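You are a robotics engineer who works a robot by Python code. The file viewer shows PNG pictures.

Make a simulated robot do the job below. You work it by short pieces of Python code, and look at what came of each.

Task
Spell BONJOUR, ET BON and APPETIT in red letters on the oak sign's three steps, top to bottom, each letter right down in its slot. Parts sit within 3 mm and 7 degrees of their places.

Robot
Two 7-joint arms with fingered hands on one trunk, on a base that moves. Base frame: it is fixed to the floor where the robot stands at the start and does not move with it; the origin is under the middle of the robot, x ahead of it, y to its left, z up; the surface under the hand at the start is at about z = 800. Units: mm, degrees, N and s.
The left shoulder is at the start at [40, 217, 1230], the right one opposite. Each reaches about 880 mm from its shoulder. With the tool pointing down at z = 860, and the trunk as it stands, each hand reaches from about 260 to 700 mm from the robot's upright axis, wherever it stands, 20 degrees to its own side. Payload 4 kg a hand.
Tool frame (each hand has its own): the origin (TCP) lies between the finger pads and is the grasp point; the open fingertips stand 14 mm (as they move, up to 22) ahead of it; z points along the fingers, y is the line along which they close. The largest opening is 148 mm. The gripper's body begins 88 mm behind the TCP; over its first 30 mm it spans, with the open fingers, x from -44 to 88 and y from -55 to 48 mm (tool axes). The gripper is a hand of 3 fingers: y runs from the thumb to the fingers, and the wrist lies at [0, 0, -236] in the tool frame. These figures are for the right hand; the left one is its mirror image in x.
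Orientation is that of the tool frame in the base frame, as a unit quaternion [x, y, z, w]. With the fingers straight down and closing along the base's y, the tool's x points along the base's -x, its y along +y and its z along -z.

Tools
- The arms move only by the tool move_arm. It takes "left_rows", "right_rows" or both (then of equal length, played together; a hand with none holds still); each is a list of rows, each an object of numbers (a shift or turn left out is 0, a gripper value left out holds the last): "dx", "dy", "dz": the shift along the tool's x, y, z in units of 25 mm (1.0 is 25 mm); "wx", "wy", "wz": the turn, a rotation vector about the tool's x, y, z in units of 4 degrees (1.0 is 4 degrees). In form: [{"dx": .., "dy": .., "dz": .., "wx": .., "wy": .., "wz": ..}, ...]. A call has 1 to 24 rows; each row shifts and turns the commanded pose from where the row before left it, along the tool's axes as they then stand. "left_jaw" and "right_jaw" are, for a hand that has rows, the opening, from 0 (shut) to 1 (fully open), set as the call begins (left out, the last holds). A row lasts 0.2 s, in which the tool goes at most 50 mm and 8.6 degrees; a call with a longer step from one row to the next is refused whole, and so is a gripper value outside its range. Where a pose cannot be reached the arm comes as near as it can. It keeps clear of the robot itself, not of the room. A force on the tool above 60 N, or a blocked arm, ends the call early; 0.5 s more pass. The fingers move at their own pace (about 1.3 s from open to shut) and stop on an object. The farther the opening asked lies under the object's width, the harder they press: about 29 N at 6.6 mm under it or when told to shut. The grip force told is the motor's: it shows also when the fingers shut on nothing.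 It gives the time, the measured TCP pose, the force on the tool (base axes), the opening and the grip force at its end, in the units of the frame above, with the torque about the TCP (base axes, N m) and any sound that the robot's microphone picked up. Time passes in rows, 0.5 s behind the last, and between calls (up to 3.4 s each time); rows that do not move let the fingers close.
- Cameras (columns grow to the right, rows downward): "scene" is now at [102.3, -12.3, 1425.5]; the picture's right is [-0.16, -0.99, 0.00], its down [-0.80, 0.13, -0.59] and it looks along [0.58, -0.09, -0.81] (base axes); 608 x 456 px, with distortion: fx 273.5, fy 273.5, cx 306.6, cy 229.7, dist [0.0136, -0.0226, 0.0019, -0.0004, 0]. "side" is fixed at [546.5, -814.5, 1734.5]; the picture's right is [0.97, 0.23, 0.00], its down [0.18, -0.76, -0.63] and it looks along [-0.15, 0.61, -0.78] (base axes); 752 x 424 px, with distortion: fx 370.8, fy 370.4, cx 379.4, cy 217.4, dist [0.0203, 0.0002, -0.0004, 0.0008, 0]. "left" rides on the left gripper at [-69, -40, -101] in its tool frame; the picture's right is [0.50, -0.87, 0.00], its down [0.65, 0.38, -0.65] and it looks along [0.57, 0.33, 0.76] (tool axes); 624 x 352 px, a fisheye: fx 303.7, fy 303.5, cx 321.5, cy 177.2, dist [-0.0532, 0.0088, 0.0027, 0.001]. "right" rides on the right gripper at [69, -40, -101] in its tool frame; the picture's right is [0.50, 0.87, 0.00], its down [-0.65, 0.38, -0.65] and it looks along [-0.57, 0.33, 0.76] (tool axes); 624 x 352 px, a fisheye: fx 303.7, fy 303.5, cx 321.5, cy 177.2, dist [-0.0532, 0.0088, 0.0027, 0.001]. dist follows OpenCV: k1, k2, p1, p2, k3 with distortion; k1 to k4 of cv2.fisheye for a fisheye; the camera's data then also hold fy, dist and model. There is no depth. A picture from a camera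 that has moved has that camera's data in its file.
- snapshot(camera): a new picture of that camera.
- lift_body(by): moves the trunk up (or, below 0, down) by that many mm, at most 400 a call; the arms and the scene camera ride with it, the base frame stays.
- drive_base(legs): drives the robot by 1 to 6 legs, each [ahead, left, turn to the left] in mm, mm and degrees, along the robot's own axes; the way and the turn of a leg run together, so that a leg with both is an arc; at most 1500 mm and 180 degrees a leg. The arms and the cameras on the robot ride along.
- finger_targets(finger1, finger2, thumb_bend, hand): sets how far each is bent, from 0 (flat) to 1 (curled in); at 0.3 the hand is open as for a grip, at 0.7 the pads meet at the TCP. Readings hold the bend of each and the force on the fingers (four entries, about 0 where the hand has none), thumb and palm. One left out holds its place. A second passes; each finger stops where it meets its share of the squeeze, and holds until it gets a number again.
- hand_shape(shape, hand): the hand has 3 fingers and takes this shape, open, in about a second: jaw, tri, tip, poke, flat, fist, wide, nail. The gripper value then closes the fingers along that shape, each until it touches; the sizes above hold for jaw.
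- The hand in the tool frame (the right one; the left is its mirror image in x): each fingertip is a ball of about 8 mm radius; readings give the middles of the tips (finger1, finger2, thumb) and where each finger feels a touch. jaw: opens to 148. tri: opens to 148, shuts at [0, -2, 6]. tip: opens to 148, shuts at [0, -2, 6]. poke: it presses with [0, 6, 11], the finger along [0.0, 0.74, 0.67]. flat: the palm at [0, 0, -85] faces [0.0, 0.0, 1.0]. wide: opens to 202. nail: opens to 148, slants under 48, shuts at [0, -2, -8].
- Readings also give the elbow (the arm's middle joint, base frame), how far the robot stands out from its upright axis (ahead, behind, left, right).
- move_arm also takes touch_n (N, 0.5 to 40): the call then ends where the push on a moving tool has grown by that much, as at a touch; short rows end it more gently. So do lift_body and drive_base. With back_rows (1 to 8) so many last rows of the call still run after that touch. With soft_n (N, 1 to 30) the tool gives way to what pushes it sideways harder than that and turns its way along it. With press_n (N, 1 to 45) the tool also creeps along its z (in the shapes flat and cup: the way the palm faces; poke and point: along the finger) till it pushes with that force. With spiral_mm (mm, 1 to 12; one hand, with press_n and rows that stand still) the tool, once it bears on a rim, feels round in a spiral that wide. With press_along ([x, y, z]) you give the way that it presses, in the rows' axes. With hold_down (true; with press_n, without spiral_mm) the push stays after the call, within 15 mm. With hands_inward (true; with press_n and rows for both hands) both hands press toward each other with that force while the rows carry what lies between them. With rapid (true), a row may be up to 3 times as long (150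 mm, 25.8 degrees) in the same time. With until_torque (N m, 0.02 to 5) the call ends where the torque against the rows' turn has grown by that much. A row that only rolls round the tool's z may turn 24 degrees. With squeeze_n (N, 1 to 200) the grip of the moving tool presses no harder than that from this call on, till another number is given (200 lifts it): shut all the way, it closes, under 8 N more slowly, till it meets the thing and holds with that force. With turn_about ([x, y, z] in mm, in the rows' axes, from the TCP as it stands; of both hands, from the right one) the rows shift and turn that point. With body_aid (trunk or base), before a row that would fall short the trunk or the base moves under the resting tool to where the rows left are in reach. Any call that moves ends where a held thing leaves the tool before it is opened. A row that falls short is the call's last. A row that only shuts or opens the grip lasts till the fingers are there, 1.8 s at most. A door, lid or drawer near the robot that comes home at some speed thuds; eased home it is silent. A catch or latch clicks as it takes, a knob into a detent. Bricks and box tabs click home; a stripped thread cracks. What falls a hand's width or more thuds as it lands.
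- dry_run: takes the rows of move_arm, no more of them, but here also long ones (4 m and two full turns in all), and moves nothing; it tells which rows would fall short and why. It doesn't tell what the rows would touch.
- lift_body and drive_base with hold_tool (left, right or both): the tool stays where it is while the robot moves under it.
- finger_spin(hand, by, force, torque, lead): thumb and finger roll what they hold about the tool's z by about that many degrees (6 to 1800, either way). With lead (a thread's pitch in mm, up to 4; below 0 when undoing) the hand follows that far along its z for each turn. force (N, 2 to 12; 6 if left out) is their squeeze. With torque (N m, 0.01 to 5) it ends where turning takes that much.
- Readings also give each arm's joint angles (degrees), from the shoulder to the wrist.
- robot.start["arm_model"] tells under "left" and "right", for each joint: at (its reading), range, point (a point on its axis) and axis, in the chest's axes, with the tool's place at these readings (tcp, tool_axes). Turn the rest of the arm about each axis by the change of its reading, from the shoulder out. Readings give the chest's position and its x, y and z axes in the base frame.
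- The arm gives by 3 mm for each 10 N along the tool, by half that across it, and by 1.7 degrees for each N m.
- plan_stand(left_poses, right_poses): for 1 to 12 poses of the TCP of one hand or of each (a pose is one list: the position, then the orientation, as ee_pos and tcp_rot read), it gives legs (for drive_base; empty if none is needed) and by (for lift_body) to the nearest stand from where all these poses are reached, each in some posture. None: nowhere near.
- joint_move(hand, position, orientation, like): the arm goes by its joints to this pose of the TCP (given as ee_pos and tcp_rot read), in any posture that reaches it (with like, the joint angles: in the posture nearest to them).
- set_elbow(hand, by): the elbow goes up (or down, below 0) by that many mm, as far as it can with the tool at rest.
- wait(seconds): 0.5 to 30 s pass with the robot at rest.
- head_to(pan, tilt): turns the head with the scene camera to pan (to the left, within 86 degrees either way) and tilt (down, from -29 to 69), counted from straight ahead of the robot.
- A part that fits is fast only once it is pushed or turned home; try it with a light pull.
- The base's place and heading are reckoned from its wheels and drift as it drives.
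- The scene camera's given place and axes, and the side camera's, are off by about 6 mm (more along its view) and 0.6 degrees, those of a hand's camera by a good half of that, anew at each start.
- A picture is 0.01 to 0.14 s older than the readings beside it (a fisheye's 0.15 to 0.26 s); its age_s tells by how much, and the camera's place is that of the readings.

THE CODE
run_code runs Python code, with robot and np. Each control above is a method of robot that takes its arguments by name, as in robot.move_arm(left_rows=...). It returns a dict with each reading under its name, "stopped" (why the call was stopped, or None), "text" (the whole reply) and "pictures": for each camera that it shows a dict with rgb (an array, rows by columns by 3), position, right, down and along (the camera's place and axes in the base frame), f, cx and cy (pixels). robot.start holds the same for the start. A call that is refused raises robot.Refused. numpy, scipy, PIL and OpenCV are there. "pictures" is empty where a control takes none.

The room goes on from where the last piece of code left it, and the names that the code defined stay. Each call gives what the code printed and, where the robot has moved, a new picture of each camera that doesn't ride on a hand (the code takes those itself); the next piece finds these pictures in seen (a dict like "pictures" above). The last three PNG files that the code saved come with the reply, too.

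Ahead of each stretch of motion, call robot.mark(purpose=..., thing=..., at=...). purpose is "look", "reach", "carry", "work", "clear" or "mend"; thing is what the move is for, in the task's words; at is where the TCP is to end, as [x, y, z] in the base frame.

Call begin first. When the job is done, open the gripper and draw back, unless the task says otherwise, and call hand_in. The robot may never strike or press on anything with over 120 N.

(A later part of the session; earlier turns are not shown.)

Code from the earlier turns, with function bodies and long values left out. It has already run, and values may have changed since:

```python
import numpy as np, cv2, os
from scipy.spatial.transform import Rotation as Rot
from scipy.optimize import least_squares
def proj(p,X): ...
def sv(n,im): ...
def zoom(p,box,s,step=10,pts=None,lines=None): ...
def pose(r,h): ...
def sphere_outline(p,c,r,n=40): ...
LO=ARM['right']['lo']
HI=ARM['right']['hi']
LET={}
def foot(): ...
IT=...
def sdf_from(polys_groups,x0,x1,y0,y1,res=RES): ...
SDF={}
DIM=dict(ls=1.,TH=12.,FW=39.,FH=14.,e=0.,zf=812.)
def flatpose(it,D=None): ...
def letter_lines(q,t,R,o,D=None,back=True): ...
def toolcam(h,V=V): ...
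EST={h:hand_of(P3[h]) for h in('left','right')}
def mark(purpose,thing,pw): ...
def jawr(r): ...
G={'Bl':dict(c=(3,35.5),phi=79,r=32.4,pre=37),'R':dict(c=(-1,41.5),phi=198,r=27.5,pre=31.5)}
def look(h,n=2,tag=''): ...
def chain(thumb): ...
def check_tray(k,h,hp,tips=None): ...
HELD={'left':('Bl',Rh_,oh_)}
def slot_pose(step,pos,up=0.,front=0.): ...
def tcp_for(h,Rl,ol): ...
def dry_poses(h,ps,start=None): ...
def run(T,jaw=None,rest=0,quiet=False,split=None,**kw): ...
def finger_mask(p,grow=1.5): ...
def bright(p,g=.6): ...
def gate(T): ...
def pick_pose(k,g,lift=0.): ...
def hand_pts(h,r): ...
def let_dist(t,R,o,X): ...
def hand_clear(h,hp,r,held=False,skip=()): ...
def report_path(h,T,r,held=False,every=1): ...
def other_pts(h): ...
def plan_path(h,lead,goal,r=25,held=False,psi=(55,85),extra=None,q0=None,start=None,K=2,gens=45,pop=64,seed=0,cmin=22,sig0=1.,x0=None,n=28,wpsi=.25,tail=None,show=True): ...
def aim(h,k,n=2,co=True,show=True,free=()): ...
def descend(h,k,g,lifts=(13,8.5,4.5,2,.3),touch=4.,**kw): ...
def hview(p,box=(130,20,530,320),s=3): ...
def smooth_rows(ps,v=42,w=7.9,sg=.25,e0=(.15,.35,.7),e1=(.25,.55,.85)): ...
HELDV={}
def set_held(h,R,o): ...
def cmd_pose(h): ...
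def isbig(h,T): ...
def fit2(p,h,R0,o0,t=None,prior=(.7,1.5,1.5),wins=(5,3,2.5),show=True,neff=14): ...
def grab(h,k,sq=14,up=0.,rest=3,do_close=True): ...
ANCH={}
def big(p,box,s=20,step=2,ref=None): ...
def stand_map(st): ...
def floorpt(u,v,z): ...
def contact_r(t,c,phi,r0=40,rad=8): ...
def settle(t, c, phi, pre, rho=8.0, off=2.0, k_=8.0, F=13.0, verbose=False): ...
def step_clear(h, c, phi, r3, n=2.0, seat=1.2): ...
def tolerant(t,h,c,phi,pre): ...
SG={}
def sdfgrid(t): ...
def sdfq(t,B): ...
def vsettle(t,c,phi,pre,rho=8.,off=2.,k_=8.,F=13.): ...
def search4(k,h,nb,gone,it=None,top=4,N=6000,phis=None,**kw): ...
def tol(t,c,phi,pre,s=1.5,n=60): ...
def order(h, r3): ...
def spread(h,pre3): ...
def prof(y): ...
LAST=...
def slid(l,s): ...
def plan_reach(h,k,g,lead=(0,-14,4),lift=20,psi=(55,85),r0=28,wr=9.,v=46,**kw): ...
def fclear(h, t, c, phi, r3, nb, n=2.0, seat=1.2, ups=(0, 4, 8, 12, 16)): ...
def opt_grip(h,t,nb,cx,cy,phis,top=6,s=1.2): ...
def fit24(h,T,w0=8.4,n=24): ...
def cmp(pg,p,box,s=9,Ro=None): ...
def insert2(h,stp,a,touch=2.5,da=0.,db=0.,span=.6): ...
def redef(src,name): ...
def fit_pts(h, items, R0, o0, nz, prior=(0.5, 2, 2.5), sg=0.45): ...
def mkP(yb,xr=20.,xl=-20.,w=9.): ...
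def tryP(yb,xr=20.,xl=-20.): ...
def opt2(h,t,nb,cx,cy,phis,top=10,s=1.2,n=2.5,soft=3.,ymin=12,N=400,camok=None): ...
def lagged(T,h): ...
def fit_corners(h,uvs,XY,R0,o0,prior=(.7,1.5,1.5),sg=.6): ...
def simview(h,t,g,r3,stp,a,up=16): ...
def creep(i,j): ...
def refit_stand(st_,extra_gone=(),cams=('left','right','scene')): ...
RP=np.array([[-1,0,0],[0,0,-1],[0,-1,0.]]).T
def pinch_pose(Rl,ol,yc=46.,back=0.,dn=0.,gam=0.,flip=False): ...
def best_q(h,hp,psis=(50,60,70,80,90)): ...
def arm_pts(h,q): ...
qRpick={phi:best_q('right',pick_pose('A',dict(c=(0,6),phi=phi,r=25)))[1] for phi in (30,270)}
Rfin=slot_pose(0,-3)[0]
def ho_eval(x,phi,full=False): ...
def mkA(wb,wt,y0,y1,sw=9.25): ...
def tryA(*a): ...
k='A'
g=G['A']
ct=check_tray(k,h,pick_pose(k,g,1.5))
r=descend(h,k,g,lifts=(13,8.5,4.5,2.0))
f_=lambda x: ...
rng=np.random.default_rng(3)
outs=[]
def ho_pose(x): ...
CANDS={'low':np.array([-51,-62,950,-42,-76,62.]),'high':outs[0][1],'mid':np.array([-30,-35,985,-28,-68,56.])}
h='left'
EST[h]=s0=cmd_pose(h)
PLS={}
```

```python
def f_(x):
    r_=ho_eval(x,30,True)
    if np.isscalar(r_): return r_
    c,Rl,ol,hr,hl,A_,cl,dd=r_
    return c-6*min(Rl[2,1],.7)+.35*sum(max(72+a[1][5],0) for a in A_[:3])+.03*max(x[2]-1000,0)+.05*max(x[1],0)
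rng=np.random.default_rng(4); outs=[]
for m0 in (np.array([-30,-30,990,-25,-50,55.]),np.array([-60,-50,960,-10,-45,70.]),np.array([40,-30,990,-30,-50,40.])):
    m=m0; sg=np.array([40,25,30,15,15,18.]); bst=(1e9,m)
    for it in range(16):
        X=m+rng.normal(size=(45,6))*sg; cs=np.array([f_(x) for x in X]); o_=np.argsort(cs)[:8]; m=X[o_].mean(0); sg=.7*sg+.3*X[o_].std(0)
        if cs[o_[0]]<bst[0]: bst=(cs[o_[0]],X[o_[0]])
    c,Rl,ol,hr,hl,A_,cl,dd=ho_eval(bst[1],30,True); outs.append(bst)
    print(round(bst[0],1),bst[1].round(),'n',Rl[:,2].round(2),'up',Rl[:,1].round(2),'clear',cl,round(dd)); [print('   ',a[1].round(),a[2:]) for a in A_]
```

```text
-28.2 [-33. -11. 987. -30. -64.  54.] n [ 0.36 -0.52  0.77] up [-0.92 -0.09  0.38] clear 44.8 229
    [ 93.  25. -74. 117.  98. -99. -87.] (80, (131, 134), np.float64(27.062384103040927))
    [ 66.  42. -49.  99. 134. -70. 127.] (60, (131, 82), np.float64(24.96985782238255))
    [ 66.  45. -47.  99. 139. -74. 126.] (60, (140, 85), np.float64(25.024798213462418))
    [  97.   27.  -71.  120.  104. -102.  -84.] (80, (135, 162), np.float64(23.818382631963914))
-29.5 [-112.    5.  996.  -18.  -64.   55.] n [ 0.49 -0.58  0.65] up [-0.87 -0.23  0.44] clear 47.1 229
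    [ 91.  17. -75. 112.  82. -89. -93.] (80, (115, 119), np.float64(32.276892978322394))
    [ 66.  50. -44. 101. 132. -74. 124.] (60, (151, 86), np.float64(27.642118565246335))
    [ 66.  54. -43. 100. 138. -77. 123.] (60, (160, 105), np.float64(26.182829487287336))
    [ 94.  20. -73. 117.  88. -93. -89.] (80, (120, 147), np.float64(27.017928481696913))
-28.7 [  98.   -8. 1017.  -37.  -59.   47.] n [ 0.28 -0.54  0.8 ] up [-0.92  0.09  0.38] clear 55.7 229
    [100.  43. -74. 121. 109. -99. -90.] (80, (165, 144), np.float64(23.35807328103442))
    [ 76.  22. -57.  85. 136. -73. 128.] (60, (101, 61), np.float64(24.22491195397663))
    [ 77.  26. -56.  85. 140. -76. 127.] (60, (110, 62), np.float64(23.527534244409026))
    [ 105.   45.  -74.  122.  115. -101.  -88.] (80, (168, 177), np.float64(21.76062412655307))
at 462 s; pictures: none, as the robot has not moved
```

```python
h='left'; PLS={}
for nm,x in (('one',outs[0][1]),('two',outs[1][1])):
    Rl,ol=ho_pose(x); goal=pinch_pose(Rl,ol,back=48,dn=-5.7); print('==',nm,goal[0].round())
    cs=[plan_path(h,[(s0[0]+[-3,-10,8],s0[1])],goal,r=18,psi=(52,70),K=3,wr=11.,gens=120,cmin=30,extra=-1,seed=sd_) for sd_ in (0,1)]; pl=min(cs,key=lambda a:a['c']); PLS[nm]=pl
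    pl2=plan_path(h,[],pinch_pose(*slot_pose(0,-3,45,8)),r=18,psi=(72,88),K=2,wr=10.,gens=50,cmin=24,start=goal,q0=pl['q'])
    for w_ in (10,11,12,12.5,13,13.5,14,15):
        T=smooth_rows(pl['ps'],v=48,w=w_,e0=(.4,.8),e1=(.2,.45,.8))
        if len(T)<=24: break
    pl['T']=T; print(w_,len(T)); Q=report_path(h,T,18,every=2); print(np.minimum(Q-LO,HI-Q).min(0).round(),np.abs(np.diff(Q,axis=0)).max().round(),dry_poses(h,T,EST[h]))
```

```text
== one [-104.   -6.  997.]
cost 34.7 {'rows': 27.1, 'len': 3.5, 'joints': 3.3, 'col': 0.7, 'bend': 0.1} psi 52 extra -1 q [ 62  42 -37  97 138 -83 131] x [ -6  58 144 -31  32 -20  -6 -45  16   0   1   7  -6 -14  -2  -3  -4   2]
cost 34.1 {'rows': 26.8, 'len': 3.7, 'joints': 3.4, 'bend': 0.3} psi 61 extra -1 q [ 67  46 -47  97 142 -75 124] x [-29  34 229 -27  41  -4 -30 -31  11   2  -3   6 -14  -4   9   3   0  -3]
cost 11.2 {'rows': 8.9, 'len': 1.3, 'joints': 1.0} psi 78 extra 0 q [  93   27  -75   83  141 -136  107] x [-31  22  31  -8  -5  -1  -5  -1 -10   0  -1  -1]
14 24
0 [ 94 -16 899] z [0.02 1.   0.  ] [  67   -3 -100  111   39 -152  -25] psi 79 arm (6, 47) hand (15.5, '@I') err 0
2 [ 44 -10 964] z [ 0.14  0.98 -0.16] [  72    9  -84  128   48 -143  -23] psi 74 arm (46, 74) hand (45.3, '@T1') err 0
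4 [  -6   -5 1000] z [ 0.2   0.9  -0.39] [  69   13  -59  133   74 -147  -12] psi 58 arm (66, 74) hand (74.5, '@E1') err 1
6 [ -42   -3 1006] z [ 0.19  0.78 -0.6 ] [  76   18  -53  128  101 -149   16] psi 58 arm (94, 117) hand (70.6, '@Tr') err 1
8 [ -65   -4 1003] z [ 0.17  0.62 -0.77] [  83   23  -54  120  114 -141   35] psi 62 arm (117, 142) hand (69.5, '@Tr') err 1
10 [-75  -5 998] z [ 0.2   0.45 -0.87] [  87   26  -56  112  122 -134   51] psi 64 arm (129, 129) hand (63.3, '@Tr') err 1
12 [-80  -5 997] z [ 0.28  0.3  -0.91] [  88   28  -57  104  128 -126   65] psi 64 arm (136, 116) hand (59.1, '@Tr') err 1
14 [-83  -5 998] z [ 0.42  0.17 -0.89] [  87   31  -56   99  132 -117   78] psi 63 arm (139, 105) hand (57.9, '@E2') err 1
16 [-87  -7 999] z [ 0.58  0.1  -0.81] [  84   35  -54   96  135 -107   91] psi 61 arm (142, 96) hand (58.4, '@E2') err 1
18 [-92  -9 997] z [ 0.73  0.06 -0.68] [ 79  40 -52  96 136 -96 104] psi 61 arm (143, 90) hand (69.4, '@E2') err 1
20 [-97  -8 996] z [ 0.85  0.07 -0.52] [ 73  44 -50  97 139 -83 116] psi 61 arm (144, 85) hand (61.5, '@E2') err 1
22 [-103   -6  997] z [ 0.91  0.08 -0.4 ] [ 69  46 -49  97 142 -75 122] psi 62 arm (145, 82) hand (52.2, '@E2') err 1
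23 [-104   -6  997] z [ 0.92  0.09 -0.38] [ 68  47 -49  97 142 -74 123] psi 62 arm (145, 82) hand (50.9, '@E2') err 1
[82. 20. 47. 11. 22. 12. 49.] 16.0 every row is in reach
== two [-182.    2. 1012.]
cost 35.2 {'rows': 26.8, 'len': 4.5, 'joints': 3.2, 'col': 0.5, 'bend': 0.1} psi 52 extra -1 q [ 62  50 -33  98 138 -87 128] x [-57  81 132 -57   0  -8  14 -35  29   6   2  -1  -2 -24  -2  -2  -4   2]
cost 34.7 {'rows': 26.4, 'len': 4.7, 'joints': 3.3, 'bend': 0.3} psi 53 extra -1 q [ 62  51 -33  98 138 -86 128] x [-60   5 197 -19  29   1 -29 -14  12   0  -6   4  -7  -3  14   3   2  -4]
cost 11.0 {'rows': 8.6, 'len': 1.3, 'joints': 1.0} psi 73 extra 0 q [  90   26  -69   83  143 -143  112] x [-37  21  22  -7  -5  -1   0   0  -9   1   0  -1]
14 24
0 [ 93 -16 898] z [0.02 1.   0.  ] [  67   -3 -100  110   39 -152  -25] psi 79 arm (6, 46) hand (15.4, '@I') err 0
2 [ 38 -10 960] z [ 0.12  0.99 -0.12] [  70    9  -86  128   45 -145  -21] psi 74 arm (35, 67) hand (40.9, '@E1') err 0
4 [ -24   -5 1003] z [ 0.18  0.94 -0.29] [  68   16  -62  137   64 -143  -13] psi 60 arm (70, 69) hand (74.9, '@P2') err 1
6 [ -75   -3 1016] z [ 0.19  0.86 -0.47] [  69   21  -47  136   90 -148   11] psi 52 arm (87, 85) hand (76.7, '@Tr') err 1
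8 [-111   -2 1014] z [ 0.2   0.76 -0.62] [  74   28  -44  131  104 -143   33] psi 54 arm (112, 119) hand (72.7, '@E2') err 1
10 [-135   -2 1009] z [ 0.23  0.65 -0.73] [  76   33  -43  125  112 -135   51] psi 54 arm (128, 141) hand (69.7, '@E2') err 1
12 [-149   -1 1008] z [ 0.3   0.53 -0.79] [  77   37  -42  118  118 -128   66] psi 54 arm (137, 133) hand (66.6, '@E2') err 1
14 [-159   -1 1011] z [ 0.42  0.42 -0.8 ] [  77   40  -41  112  123 -120   80] psi 52 arm (144, 125) hand (69.2, '@E2') err 1
16 [-167   -2 1012] z [ 0.55  0.34 -0.76] [  75   44  -39  107  127 -112   93] psi 52 arm (149, 119) hand (73.5, '@E2') err 1
18 [-172   -3 1010] z [ 0.68  0.28 -0.68] [  71   47  -37  104  130 -102  106] psi 52 arm (151, 114) hand (76.7, '@E2') err 1
20 [-177   -1 1010] z [ 0.79  0.25 -0.56] [ 66  50 -36 101 134 -92 119] psi 53 arm (153, 111) hand (74.3, '@E2') err 1
22 [-181    1 1012] z [ 0.86  0.23 -0.46] [ 63  51 -35  99 137 -86 126] psi 54 arm (154, 110) hand (73.6, '@E2') err 1
23 [-182    2 1012] z [ 0.87  0.23 -0.44] [ 63  51 -35  98 138 -85 127] psi 54 arm (154, 110) hand (73.6, '@E2') err 1
[92. 20. 47.  7. 26. 12. 45.] 14.0 every row is in reach
at 462 s; pictures: scene, side
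```

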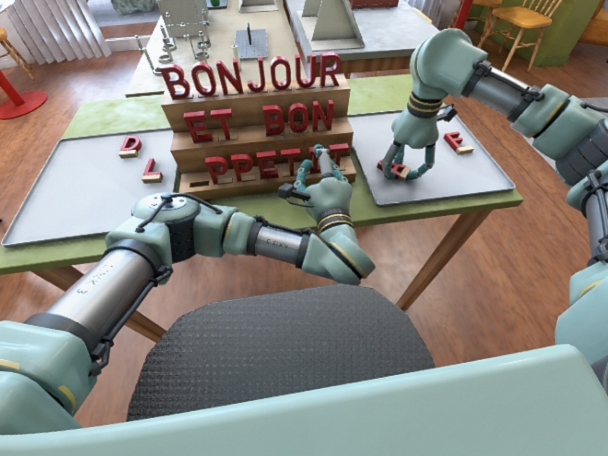

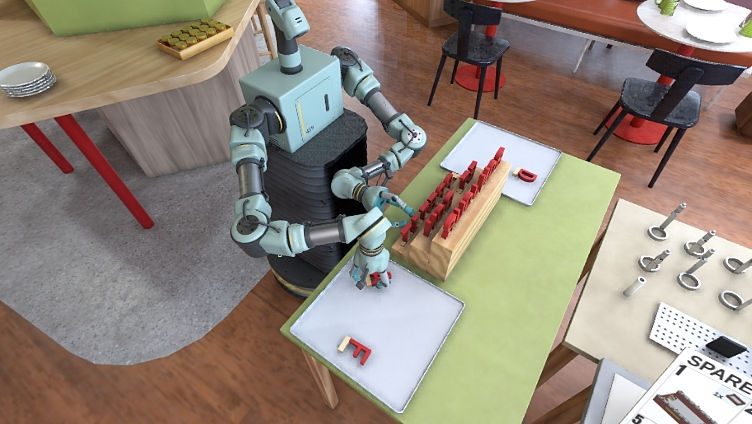

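```python
h='left'; T=PLS['one']['T']; HO=ho_pose(outs[0][1])
gate({h:T}); mark('mend','letter A',T[-1][0]); r=run({h:T},rest=0,**(dict(rapid=True) if isbig(h,T) else {}))
assert not r['stopped']
spread('left',(7.6,7.6,33))
h='right'; EST[h]=s0=cmd_pose(h); goal=tcp_for(h,*HO); pre=tcp_for(h,HO[0],HO[1]-25*HO[0][:,1]); r3=np.linalg.norm(np.array(LAST[h+'_fingertips'])[:,:2],axis=1)
print(LAST['right_finger forces'],r3)
keep_op=other_pts
def other_pts(h):
    P_,r_=keep_op(h); r_=r_.copy(); r_[:2]=(5,30); return P_,r_
pl=plan_path(h,[(s0[0]+[0,0,22],s0[1])],pre,r=r3,held=True,psi=(65,85),K=3,tail=[goal],gens=100,cmin=32,wr=8.4)
other_pts=keep_op
T=smooth_rows(pl['ps'],sg=.15,e1=(.12,.3,.6,.9),w=8.4); Q=report_path(h,T,r3,held=True,every=1); print(len(T),np.minimum(Q-LO,HI-Q).min(0).round(),dry_poses(h,T,EST[h]))
def mutual(hpR,rR,hpL,rL,letter=True):
    A_,ra=hand_pts('right',rR); B_,rb=hand_pts('left',rL); XA=hpR[0]+A_@hpR[1].T; XB=hpL[0]+B_@hpL[1].T; d=(np.linalg.norm(XA[:,None]-XB,axis=-1)-ra[:,None]-rb).min()
    if not letter: return round(float(d),1)
    k_,R_,o_=HELD['right']; return round(float(d),1),round(float((let_dist('A',hpR[1]@R_,hpR[0]+hpR[1]@o_,XB)-rb).min()),1)
rL=np.linalg.norm(np.array(LAST['left_fingertips'])[:,:2],axis=1); print([mutual(hp,r3,EST['left'],rL) for hp in T[-7:]],'at the pinch',mutual(goal,r3,pinch_pose(*HO,dn=-5.7),rL),mutual(goal,r3+6,pinch_pose(*HO,dn=-1.7),np.array([7.5,7.5,22])))
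```

```text
t 468.3 stopped: None | chest z 1060.4
  left abz [-104.9   -6.8  998. ] F [-0.1, -1.2, 1.0] gap 27.7 grip 0.0 q [ 70  48 -54  98 143 -70 121] elbow [-480. -240.  989.]
     ff [0.1 0.  0. ] tips [[-19.1, 10.5, 6.5], [19.3, 10.7, 5.6], [-0.4, -22.5, 6.4]] touch None
t 469.7 stopped: None | chest z 1060.4
  left abz [-104.9   -6.8  997.8] F [-0.08, 0.15, 0.12] gap 23.4 grip 0.1 q [ 70  48 -54  98 143 -70 121] elbow [-480. -240.  989.]
     ff [0.1 0.1 0. ] tips [[-6.9, 4.1, 6.1], [8.4, 3.6, 6.2], [-0.4, -32.8, 5.3]] touch None
[4.9, 9.3, 0.0, 0.0, 10.4, 0.0] [24.65 25.41 26.32]
cost 13.5 {'rows': 7.9, 'len': 4.8, 'joints': 0.8, 'bend': 0.1} psi 69 extra 0 q [  83   26  -62  120   99 -111  -87] x [  8 -31  47   5   7   0  15 -10  14   1   4  -1  11  -2   5   0   2  -1]
0 [304   8 827] z [ 0. -0. -1.] [  81   47  -74   88  126 -123  -86] psi 79 arm (155, 59) hand (8.2, 'table') err 0
1 [303   8 841] z [-0.  0. -1.] [  83   47  -74   88  128 -124  -85] psi 79 arm (157, 73) hand (22.4, 'table') err 0
2 [286   3 863] z [-0.08  0.05 -1.  ] [  83   48  -72   93  129 -121  -85] psi 77 arm (162, 82) hand (33.5, '@T2') err 0
3 [258  -4 894] z [-0.18  0.12 -0.98] [  83   50  -67   99  129 -117  -85] psi 74 arm (166, 94) hand (26.8, '@T2') err 0
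4 [227  -8 921] z [-0.25  0.2  -0.95] [  84   50  -64  104  127 -113  -85] psi 72 arm (166, 104) hand (25.9, '@T2') err 0
5 [189  -9 938] z [-0.28  0.28 -0.92] [  84   47  -62  109  123 -111  -84] psi 70 arm (162, 104) hand (34.1, '@T2') err 1
6 [148  -7 945] z [-0.28  0.34 -0.9 ] [  84   43  -62  112  118 -111  -84] psi 70 arm (154, 108) hand (29.1, '@T2') err 1
7 [107  -6 949] z [-0.28  0.4  -0.87] [  84   37  -63  115  113 -111  -84] psi 70 arm (144, 112) hand (34.5, '@I') err 1
8 [ 67  -7 959] z [-0.32  0.46 -0.83] [  84   33  -62  117  107 -110  -85] psi 69 arm (135, 120) hand (42.0, '@I') err 1
9 [ 31  -8 967] z [-0.35  0.52 -0.78] [  83   29  -62  119  101 -110  -87] psi 69 arm (126, 127) hand (47.9, '@T1') err 1
10 [  7 -10 972] z [-0.36  0.54 -0.76] [  84   25  -63  119   99 -111  -86] psi 69 arm (120, 131) hand (53.7, '@E1') err 1
11 [ -5 -11 977] z [-0.36  0.54 -0.76] [  85   23  -63  118   99 -111  -85] psi 70 arm (119, 133) hand (57.0, '@E1') err 1
12 [-10 -11 979] z [-0.36  0.54 -0.76] [  85   23  -64  118   99 -112  -85] psi 70 arm (119, 134) hand (58.6, '@Br') err 1
13 [85. 46. 73. 25. 35. 40. 85.] every row is in reach
[(190.6, 178.9), (155.5, 137.9), (123.0, 96.1), (93.9, 59.3), (73.6, 35.7), (61.9, 23.9), (57.3, 19.6)] at the pinch (17.7, 3.1) (19.2, -3.5)
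at 470 s; pictures: scene, side
```

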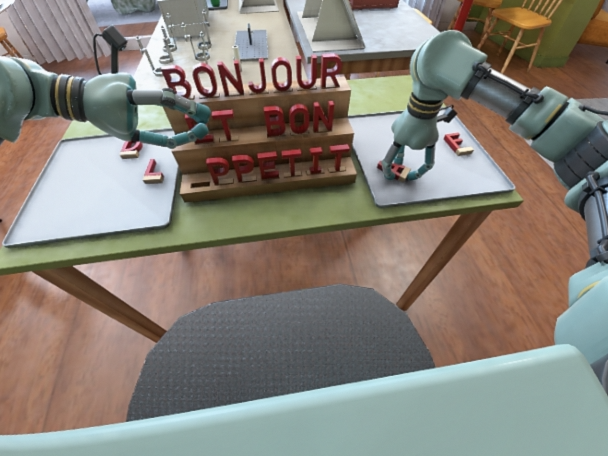

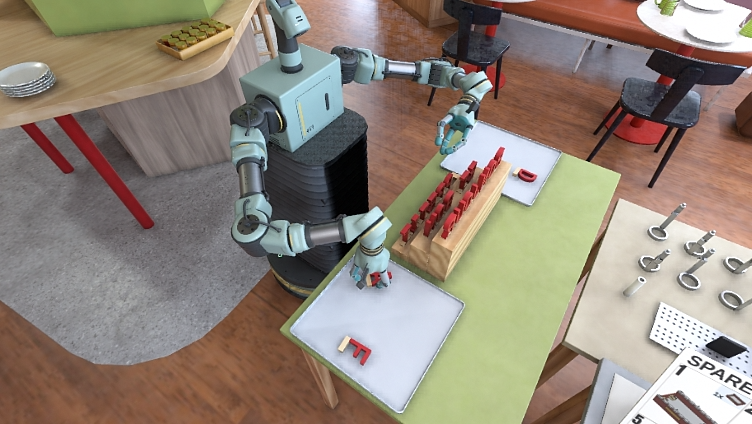

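```python
h='right'; print([hand_clear(h,hp,r3,True)[0] for hp in lagged(T,h)])
gate({h:T}); mark('carry','letter A',T[-1][0]); r=run({h:T},rest=3,**(dict(rapid=True) if isbig(h,T) else {}))
pR=look('right',4,'offer R'); pL=look('left',4,'offer L')
pR['occ']=finger_mask(pR); R,o=fit2(pR,h,*HELDV[h],prior=(.45,2,2.5),anchor=ANCH[h]); set_held(h,R,o); pR['held']=('A',R,o); print((-o@R).round(1))
def rel_pose():
    # the right hand's letter in the left tool frame, by the arms' readings
    a_,b_=pose(LAST,'right'),pose(LAST,'left'); R,o=HELDV['right']; return b_[1].T@a_[1]@R,b_[1].T@(a_[0]+a_[1]@o-b_[0])
Rk,ok_=rel_pose(); print('left TCP in letter',(-ok_@Rk).round(1))
pL['held']=('A',Rk,ok_)
sv('a.png',zoom(bright(pL,.75),(150,0,500,260),3,0,lines=letter_lines(toolcam('left'),'A',Rk,ok_,back=True))); sv('b.png',hview(pR,(100,30,500,330),2.5))
```

```text
[10.2, 14.5, 24.0, 30.9, 30.8, 28.4, 25.4, 19.3, 26.0, 29.9, 31.1, 33.4, 28.4, 29.3, 36.1, 36.7, 41.3, 45.5, 47.5, 50.0, 54.2, 55.0, 56.4, 57.3]
t 474.0 stopped: None | chest z 1053.9
  right abz [ -9.1 -10.7 979.8] F [-0.11, -0.1, -0.46] gap 37.1 grip 12.3 q [  87   23  -64  117  100 -110  -85] elbow [ 333. -150. 1050.]
     ff [ 6.6 11.3 12. ] tips [[19.5, 10.5, 4.9], [-22.5, 11.8, 6.3], [-0.2, -27.0, 5.2]] touch [[16.4, 8.3, 4.8], [-18.8, 8.3, 6.2], [-1.8, -21.8, 5.0]]
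 fit2 red 101 pts 0.49 px bias -0.2/-0.8 foot [('bot', -0.4), ('bot', 0.1), ('top', -0.0), ('top', -0.0), ('L', 0.3), ('R', 0.4)] moved [ 1.  -2.3 -1.6] [0.5 0.3 0.3]
[-1.7  5.   1.5]
left TCP in letter [ -4.5 101.  -23.6]
at 474 s; pictures: scene, side, a.png, b.png
```

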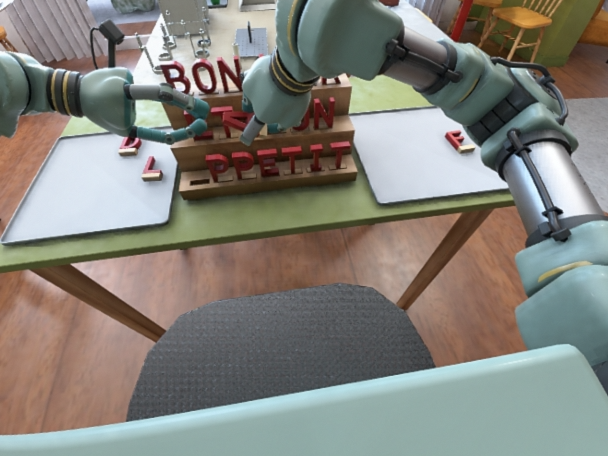

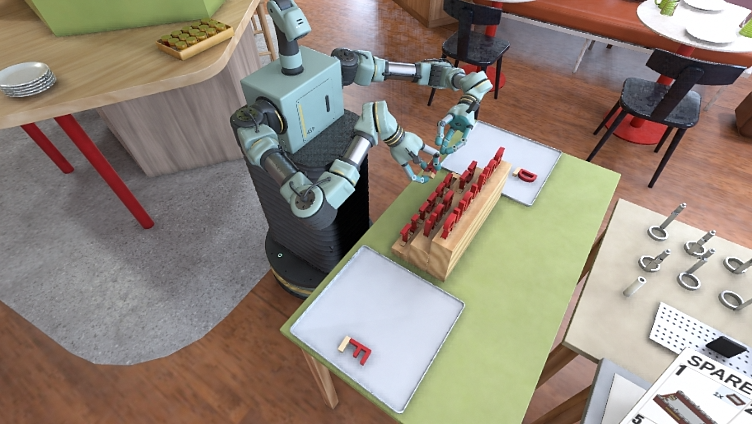

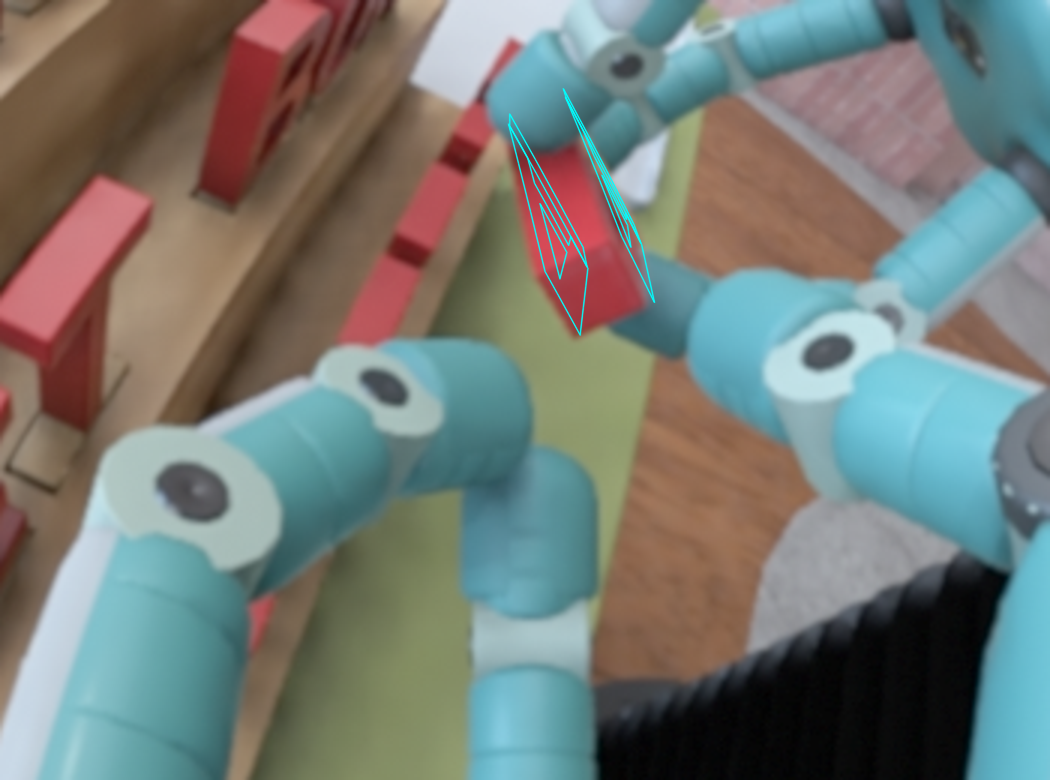

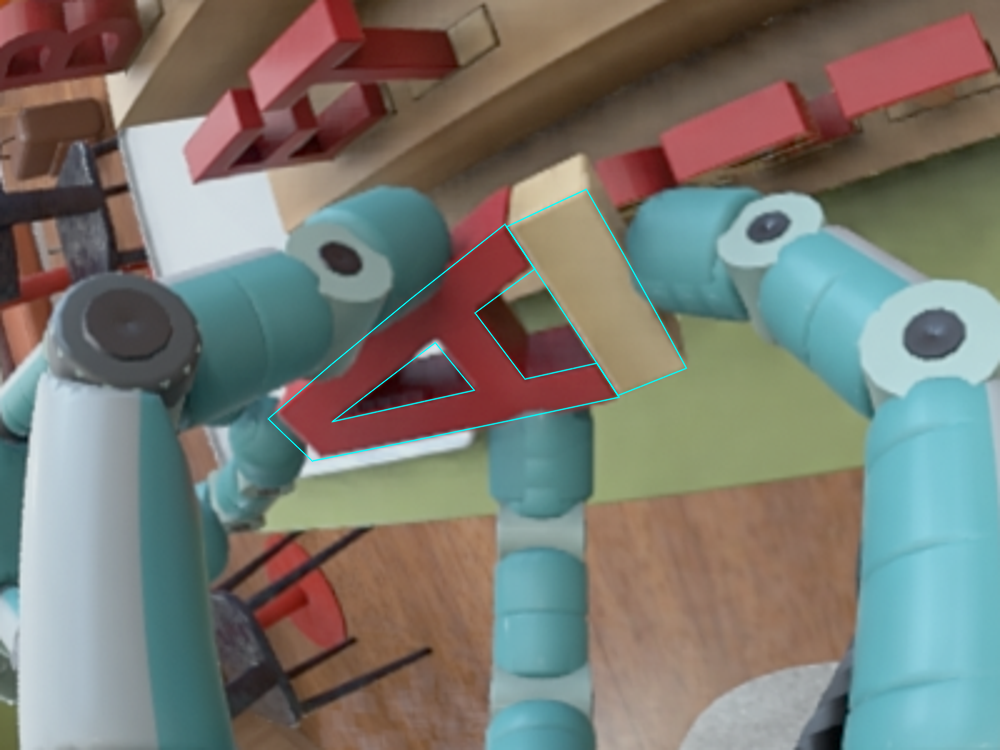

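```python
sv('a.png',big(pL,(305,35,385,125),12,5,ref=(320,50,370,112)))
ls=DIM['ls']; XA=np.array([(x*6.7*ls,60*ls,n) for x in(1,-1) for n in(0,-14.1)]); print(XA.round(1).tolist(),proj(toolcam('left'),XA@Rk.T+ok_).round(1).tolist())
```

```text
[[6.7, 60.3, 0.0], [6.7, 60.3, -14.1], [-6.7, 60.3, 0.0], [-6.7, 60.3, -14.1]] [[356.8, 78.4], [331.2, 90.0], [367.6, 100.3], [342.9, 111.2]]
at 474 s; pictures: a.png
```

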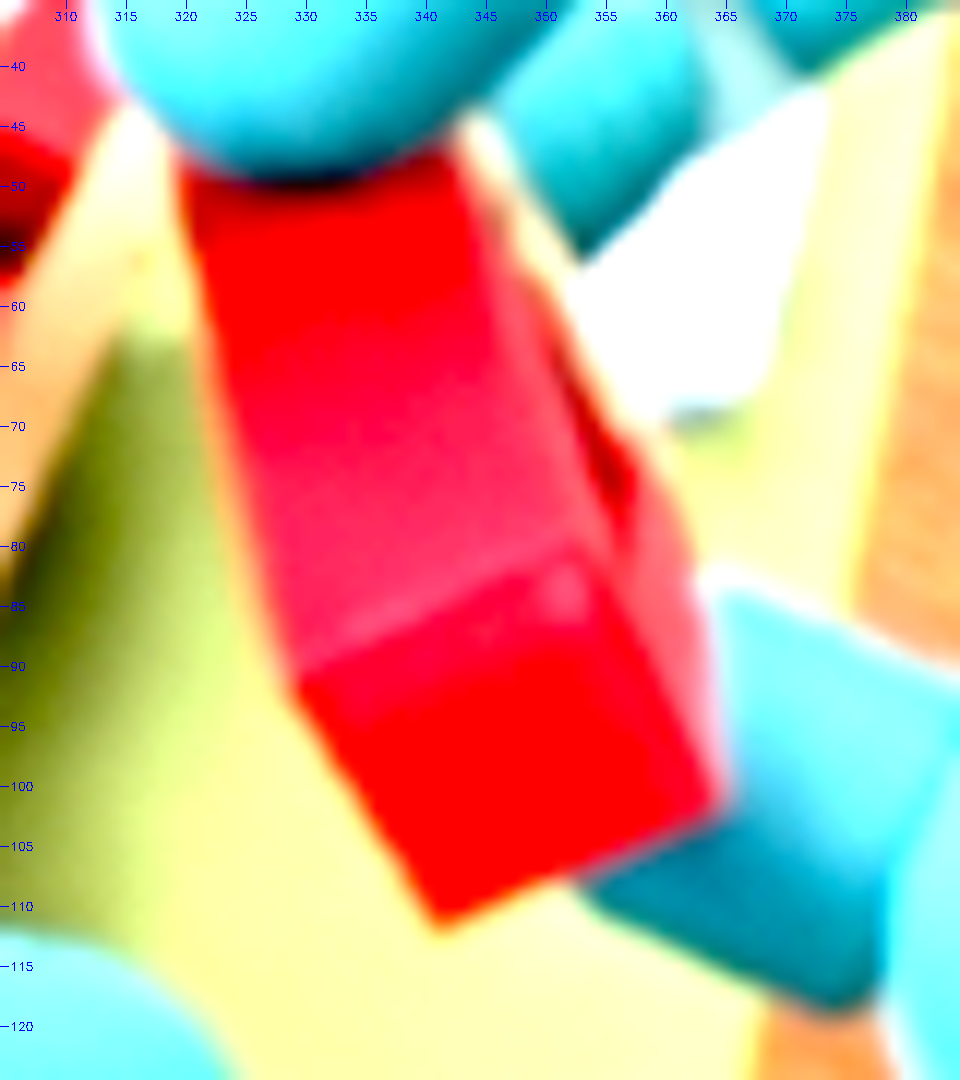

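```python
def fit3d(h,pts,lines,R0,o0,ctr=(0,40,-7.),prior=(2.,1.2),sg=.6,show=True):
    # pts: (uv,xyz); lines: (uv,xyzA,xyzB); prior: mm and deg about ctr (scalars or per letter axis)
    q=toolcam(h); ctr=np.array(ctr,float)
    def f(x):
        Rn=R0@Rot.from_rotvec(np.radians(x[3:])).as_matrix(); on=o0+R0@(ctr+x[:3])-Rn@ctr; r_=[]
        for uv,X_ in pts: r_+=list(proj(q,(Rn@np.array(X_,float)+on)[None])[0]-uv)
        for uv,A_,B_ in lines:
            L=proj(q,np.linspace(A_,B_,25)@Rn.T+on); j=min(np.linalg.norm(L-uv,axis=1).argmin(),23); t_=L[j+1]-L[j]; t_/=np.linalg.norm(t_); d=np.array(uv)-L[j]; r_.append(d[0]*t_[1]-d[1]*t_[0])
        return Rn,on,np.array(r_)
    s_=least_squares(lambda x:np.r_[f(x)[2]/sg,x[:3]/prior[0],x[3:]/prior[1]],np.zeros(6),diff_step=None,loss='soft_l1',f_scale=2); R,o,r_=f(s_.x)
    if show: print(' res',r_.round(1).tolist(),'x',s_.x.round(1),'sd',np.sqrt(np.diag(np.linalg.inv(s_.jac.T@s_.jac))).round(1),'TCP in letter',(-o@R).round(1))
    return R,o
wb,wt=20.1*ls,6.7*ls; Ht=60*ls
sideR=lambda n:((wb,0,n),(wt,Ht,n)); sideL=lambda n:((-wb,0,n),(-wt,Ht,n))
pts=[((353.3,79.5),XA[0]),((328.5,91.3),XA[1]),((365.7,101.7),XA[2]),((341.2,112.8),XA[3])]
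lines=[((319.3,50),*sideR(-14.1)),((323.6,72),*sideR(-14.1)),((342.3,47),*sideR(0)),((362,80),*sideL(0))]
Rv,ov=fit3d('left',pts,lines,Rk,ok_,ctr=(0,55,-7))
print('rotation off the wanted pinch',np.degrees(Rot.from_matrix(Rv.T@RP.T).as_rotvec()).round(1))
sv('a.png',zoom(bright(pL,.75),(290,20,400,130),8,0,lines=letter_lines(toolcam('left'),'A',Rv,ov,back=True)))
h='left'; EST[h]=s0=cmd_pose(h); LW=(s0[1]@Rv,s0[0]+s0[1]@ov)
T=[pinch_pose(*LW,back=b_,dn=-5.7) for b_ in (40,29,20,13,8,5)]
print([(hp[0]-s0[0]).round(1).tolist() for hp in T],dry_poses(h,T,s0))
```

```text
res [0.8, 0.1, 0.0, 0.2, -0.3, -0.2, -0.6, -0.2, 0.1, -0.6, 0.4, -0.1] x [ 0.3  1.1 -1.3 -0.3  0.7 -0.1] sd [0.6 1.4 0.2 0.4 0.6 1.1] TCP in letter [ -4.8 100.  -22.2]
rotation off the wanted pinch [-0.5  1.7  1.8]
[[9.3, 4.1, -0.5], [19.4, 4.9, -4.9], [27.6, 5.4, -8.5], [34.0, 5.9, -11.3], [38.6, 6.2, -13.3], [41.3, 6.4, -14.5]] every row is in reach
at 474 s; pictures: scene, side, a.png
```

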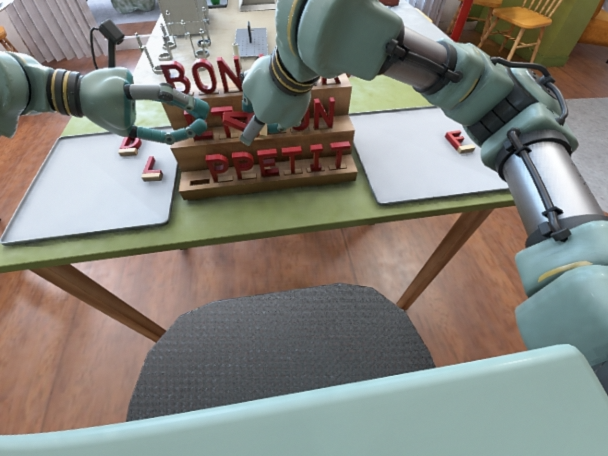

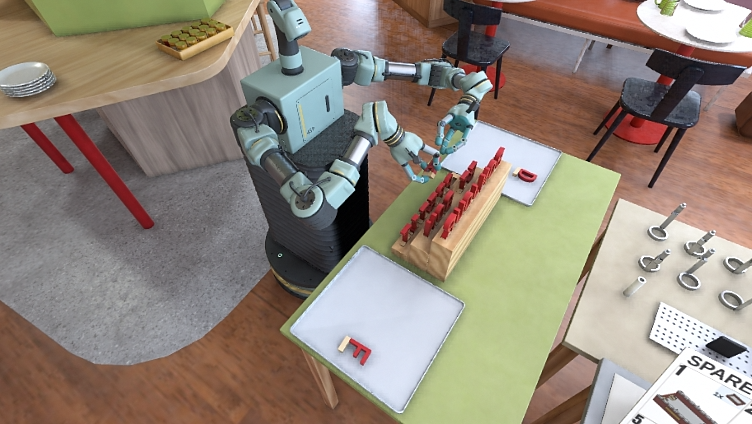

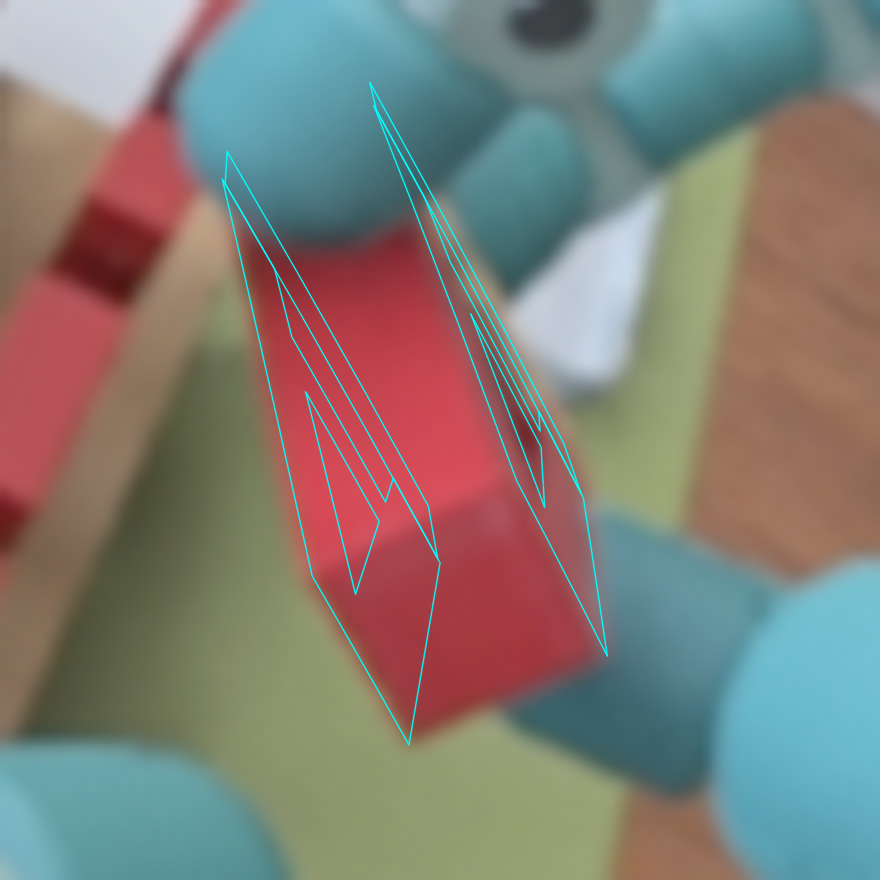

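```python
mark('reach','letter A',pinch_pose(*LW,dn=-2)[0])
r=run({h:T},rest=2,touch_n=2.5)
print(LAST['right_finger forces'])
pL=look('left',4,'pinch L'); pR=look('right',4,'pinch R')
Rp,op=EST[h][1].T@LW[0],EST[h][1].T@(LW[1]-EST[h][0]); print((-op@Rp).round(1))
sv('a.png',zoom(bright(pL,.75),(240,40,440,220),5.5,10,lines=letter_lines(toolcam('left'),'A',Rp,op,back=True))); sv('b.png',big(pL,(290,70,400,190),9,5,ref=(320,90,370,180))); sv('c.png',zoom(bright(pR,.75),(130,110,330,280),5,0))
print(proj(toolcam('left'),XA@Rp.T+op).round(1).tolist())
```

```text
t 476.4 stopped: None | chest z 1053.9
  left abz [-63.   -0.1 982.1] F [-0.13, -0.02, -0.07] gap 23.4 grip 0.0 q [ 72  43 -56  96 139 -69 122] elbow [-454. -217.  981.]
     ff [0.  0.  0.1] tips [[-6.9, 4.1, 6.1], [8.4, 3.6, 6.2], [-0.4, -32.8, 5.3]] touch None
[6.6, 11.7, 0.0, 0.0, 12.7, 0.0]
[ -0.   56.  -21.4]
[[367.6, 132.5], [334.0, 148.0], [381.7, 157.9], [349.9, 171.7]]
at 476 s; pictures: scene, side, a.png, b.png, c.png
```

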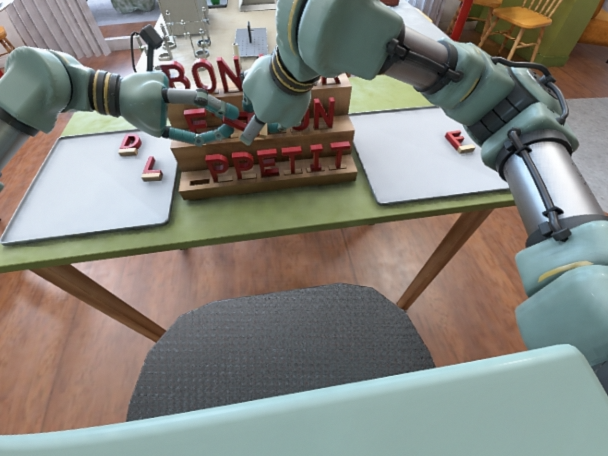

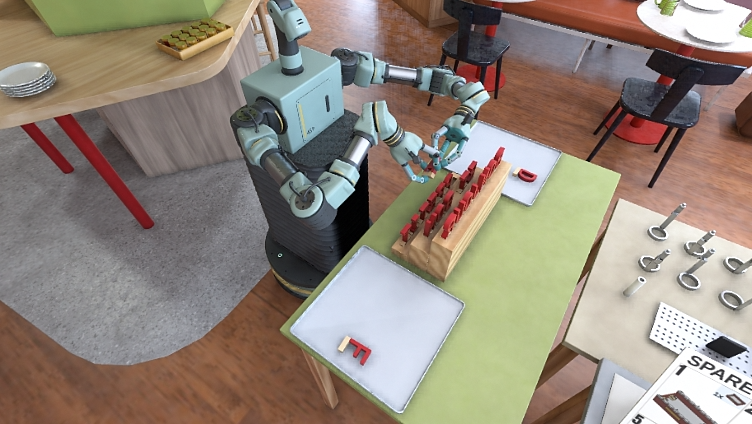

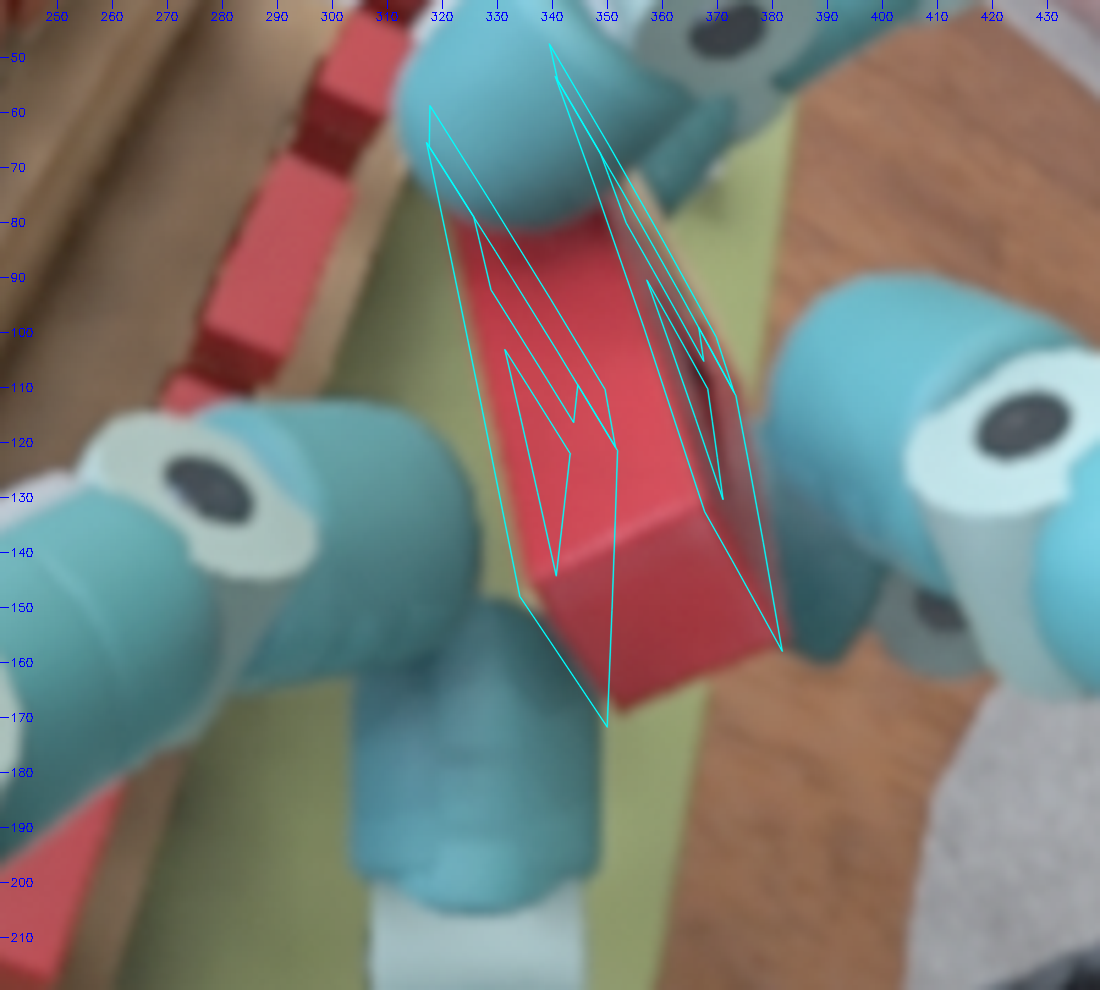

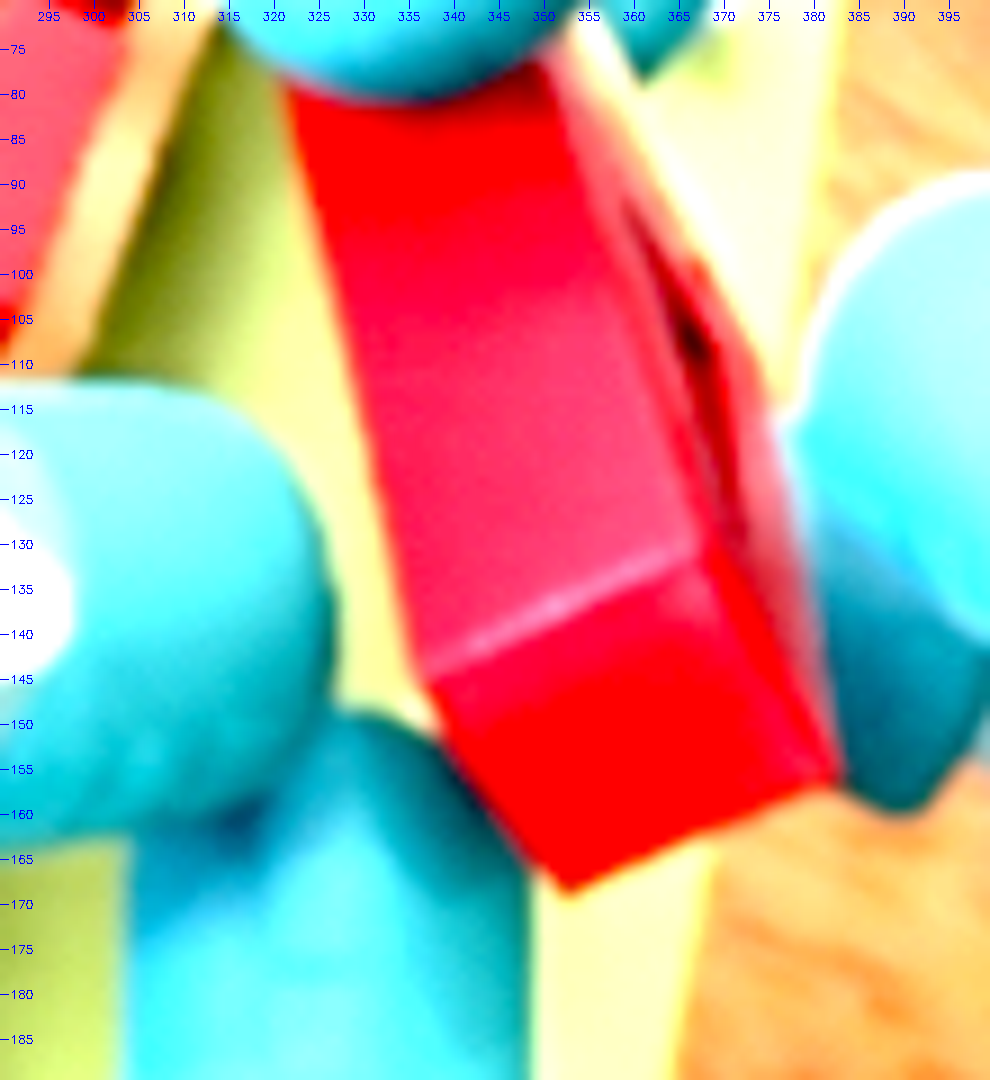

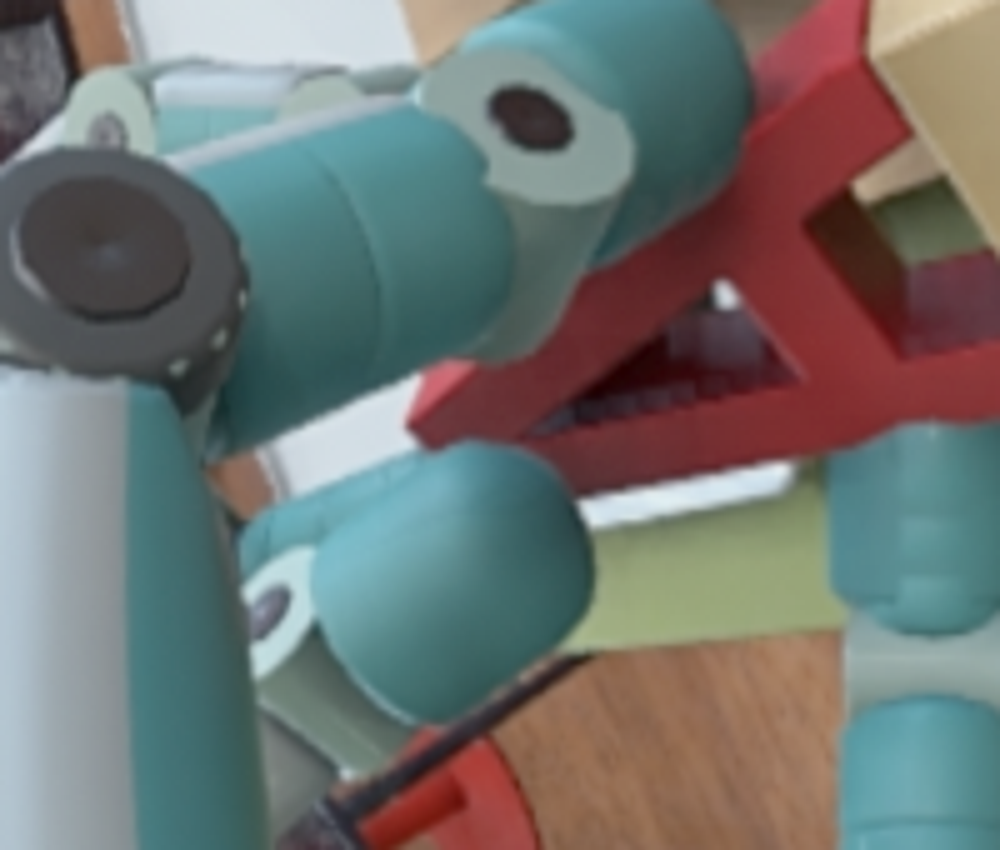

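```python
pts=[((368.2,129.7),XA[0]),((335.8,145),XA[1]),((383.3,156),XA[2]),((352.7,169.6),XA[3])]
lines=[((321.3,80),*sideR(-14.1)),((330.5,119),*sideR(-14.1)),((350,76),*sideR(0)),((376,118),*sideL(0)),((379.7,136),*sideL(0))]
Rv2,ov2=fit3d('left',pts,lines,Rp,op,ctr=(0,55,-7),prior=(1.5,1.))
print('tips in letter',((np.array(LAST['left_fingertips'])-ov2)@Rv2).round(1).tolist())
R,o=HELDV['right']; ims=zoom(bright(pR,.75),(130,110,330,280),5,0,lines=letter_lines(toolcam('right'),'A',R,o,back=False)+[np.vstack([s_,s_[:1]]) for s_ in [sphere_outline(toolcam('right'),o+R@(Rv2.T@(np.array(LAST['left_fingertips'])[2]+[0,-dr_,-dn_]-ov2)),rho_) for dr_,dn_,rho_ in list(zip(*chain(True)))[:6:2]]])
sv('c.png',ims)
```

```text
res [0.9, 0.2, -0.0, 0.6, 0.1, -0.7, -0.9, -0.1, -0.2, 0.4, 0.0, -0.1, 0.0] x [ 0.1 -0.8  0.9  0.3  0.5 -0.6] sd [0.6 0.8 0.2 0.4 0.5 0.9] TCP in letter [  0.   56.8 -22.3]
tips in letter [[7.0, 50.7, -26.3], [-8.3, 50.4, -25.9], [0.2, 51.6, 10.6]]
at 476 s; pictures: c.png
```

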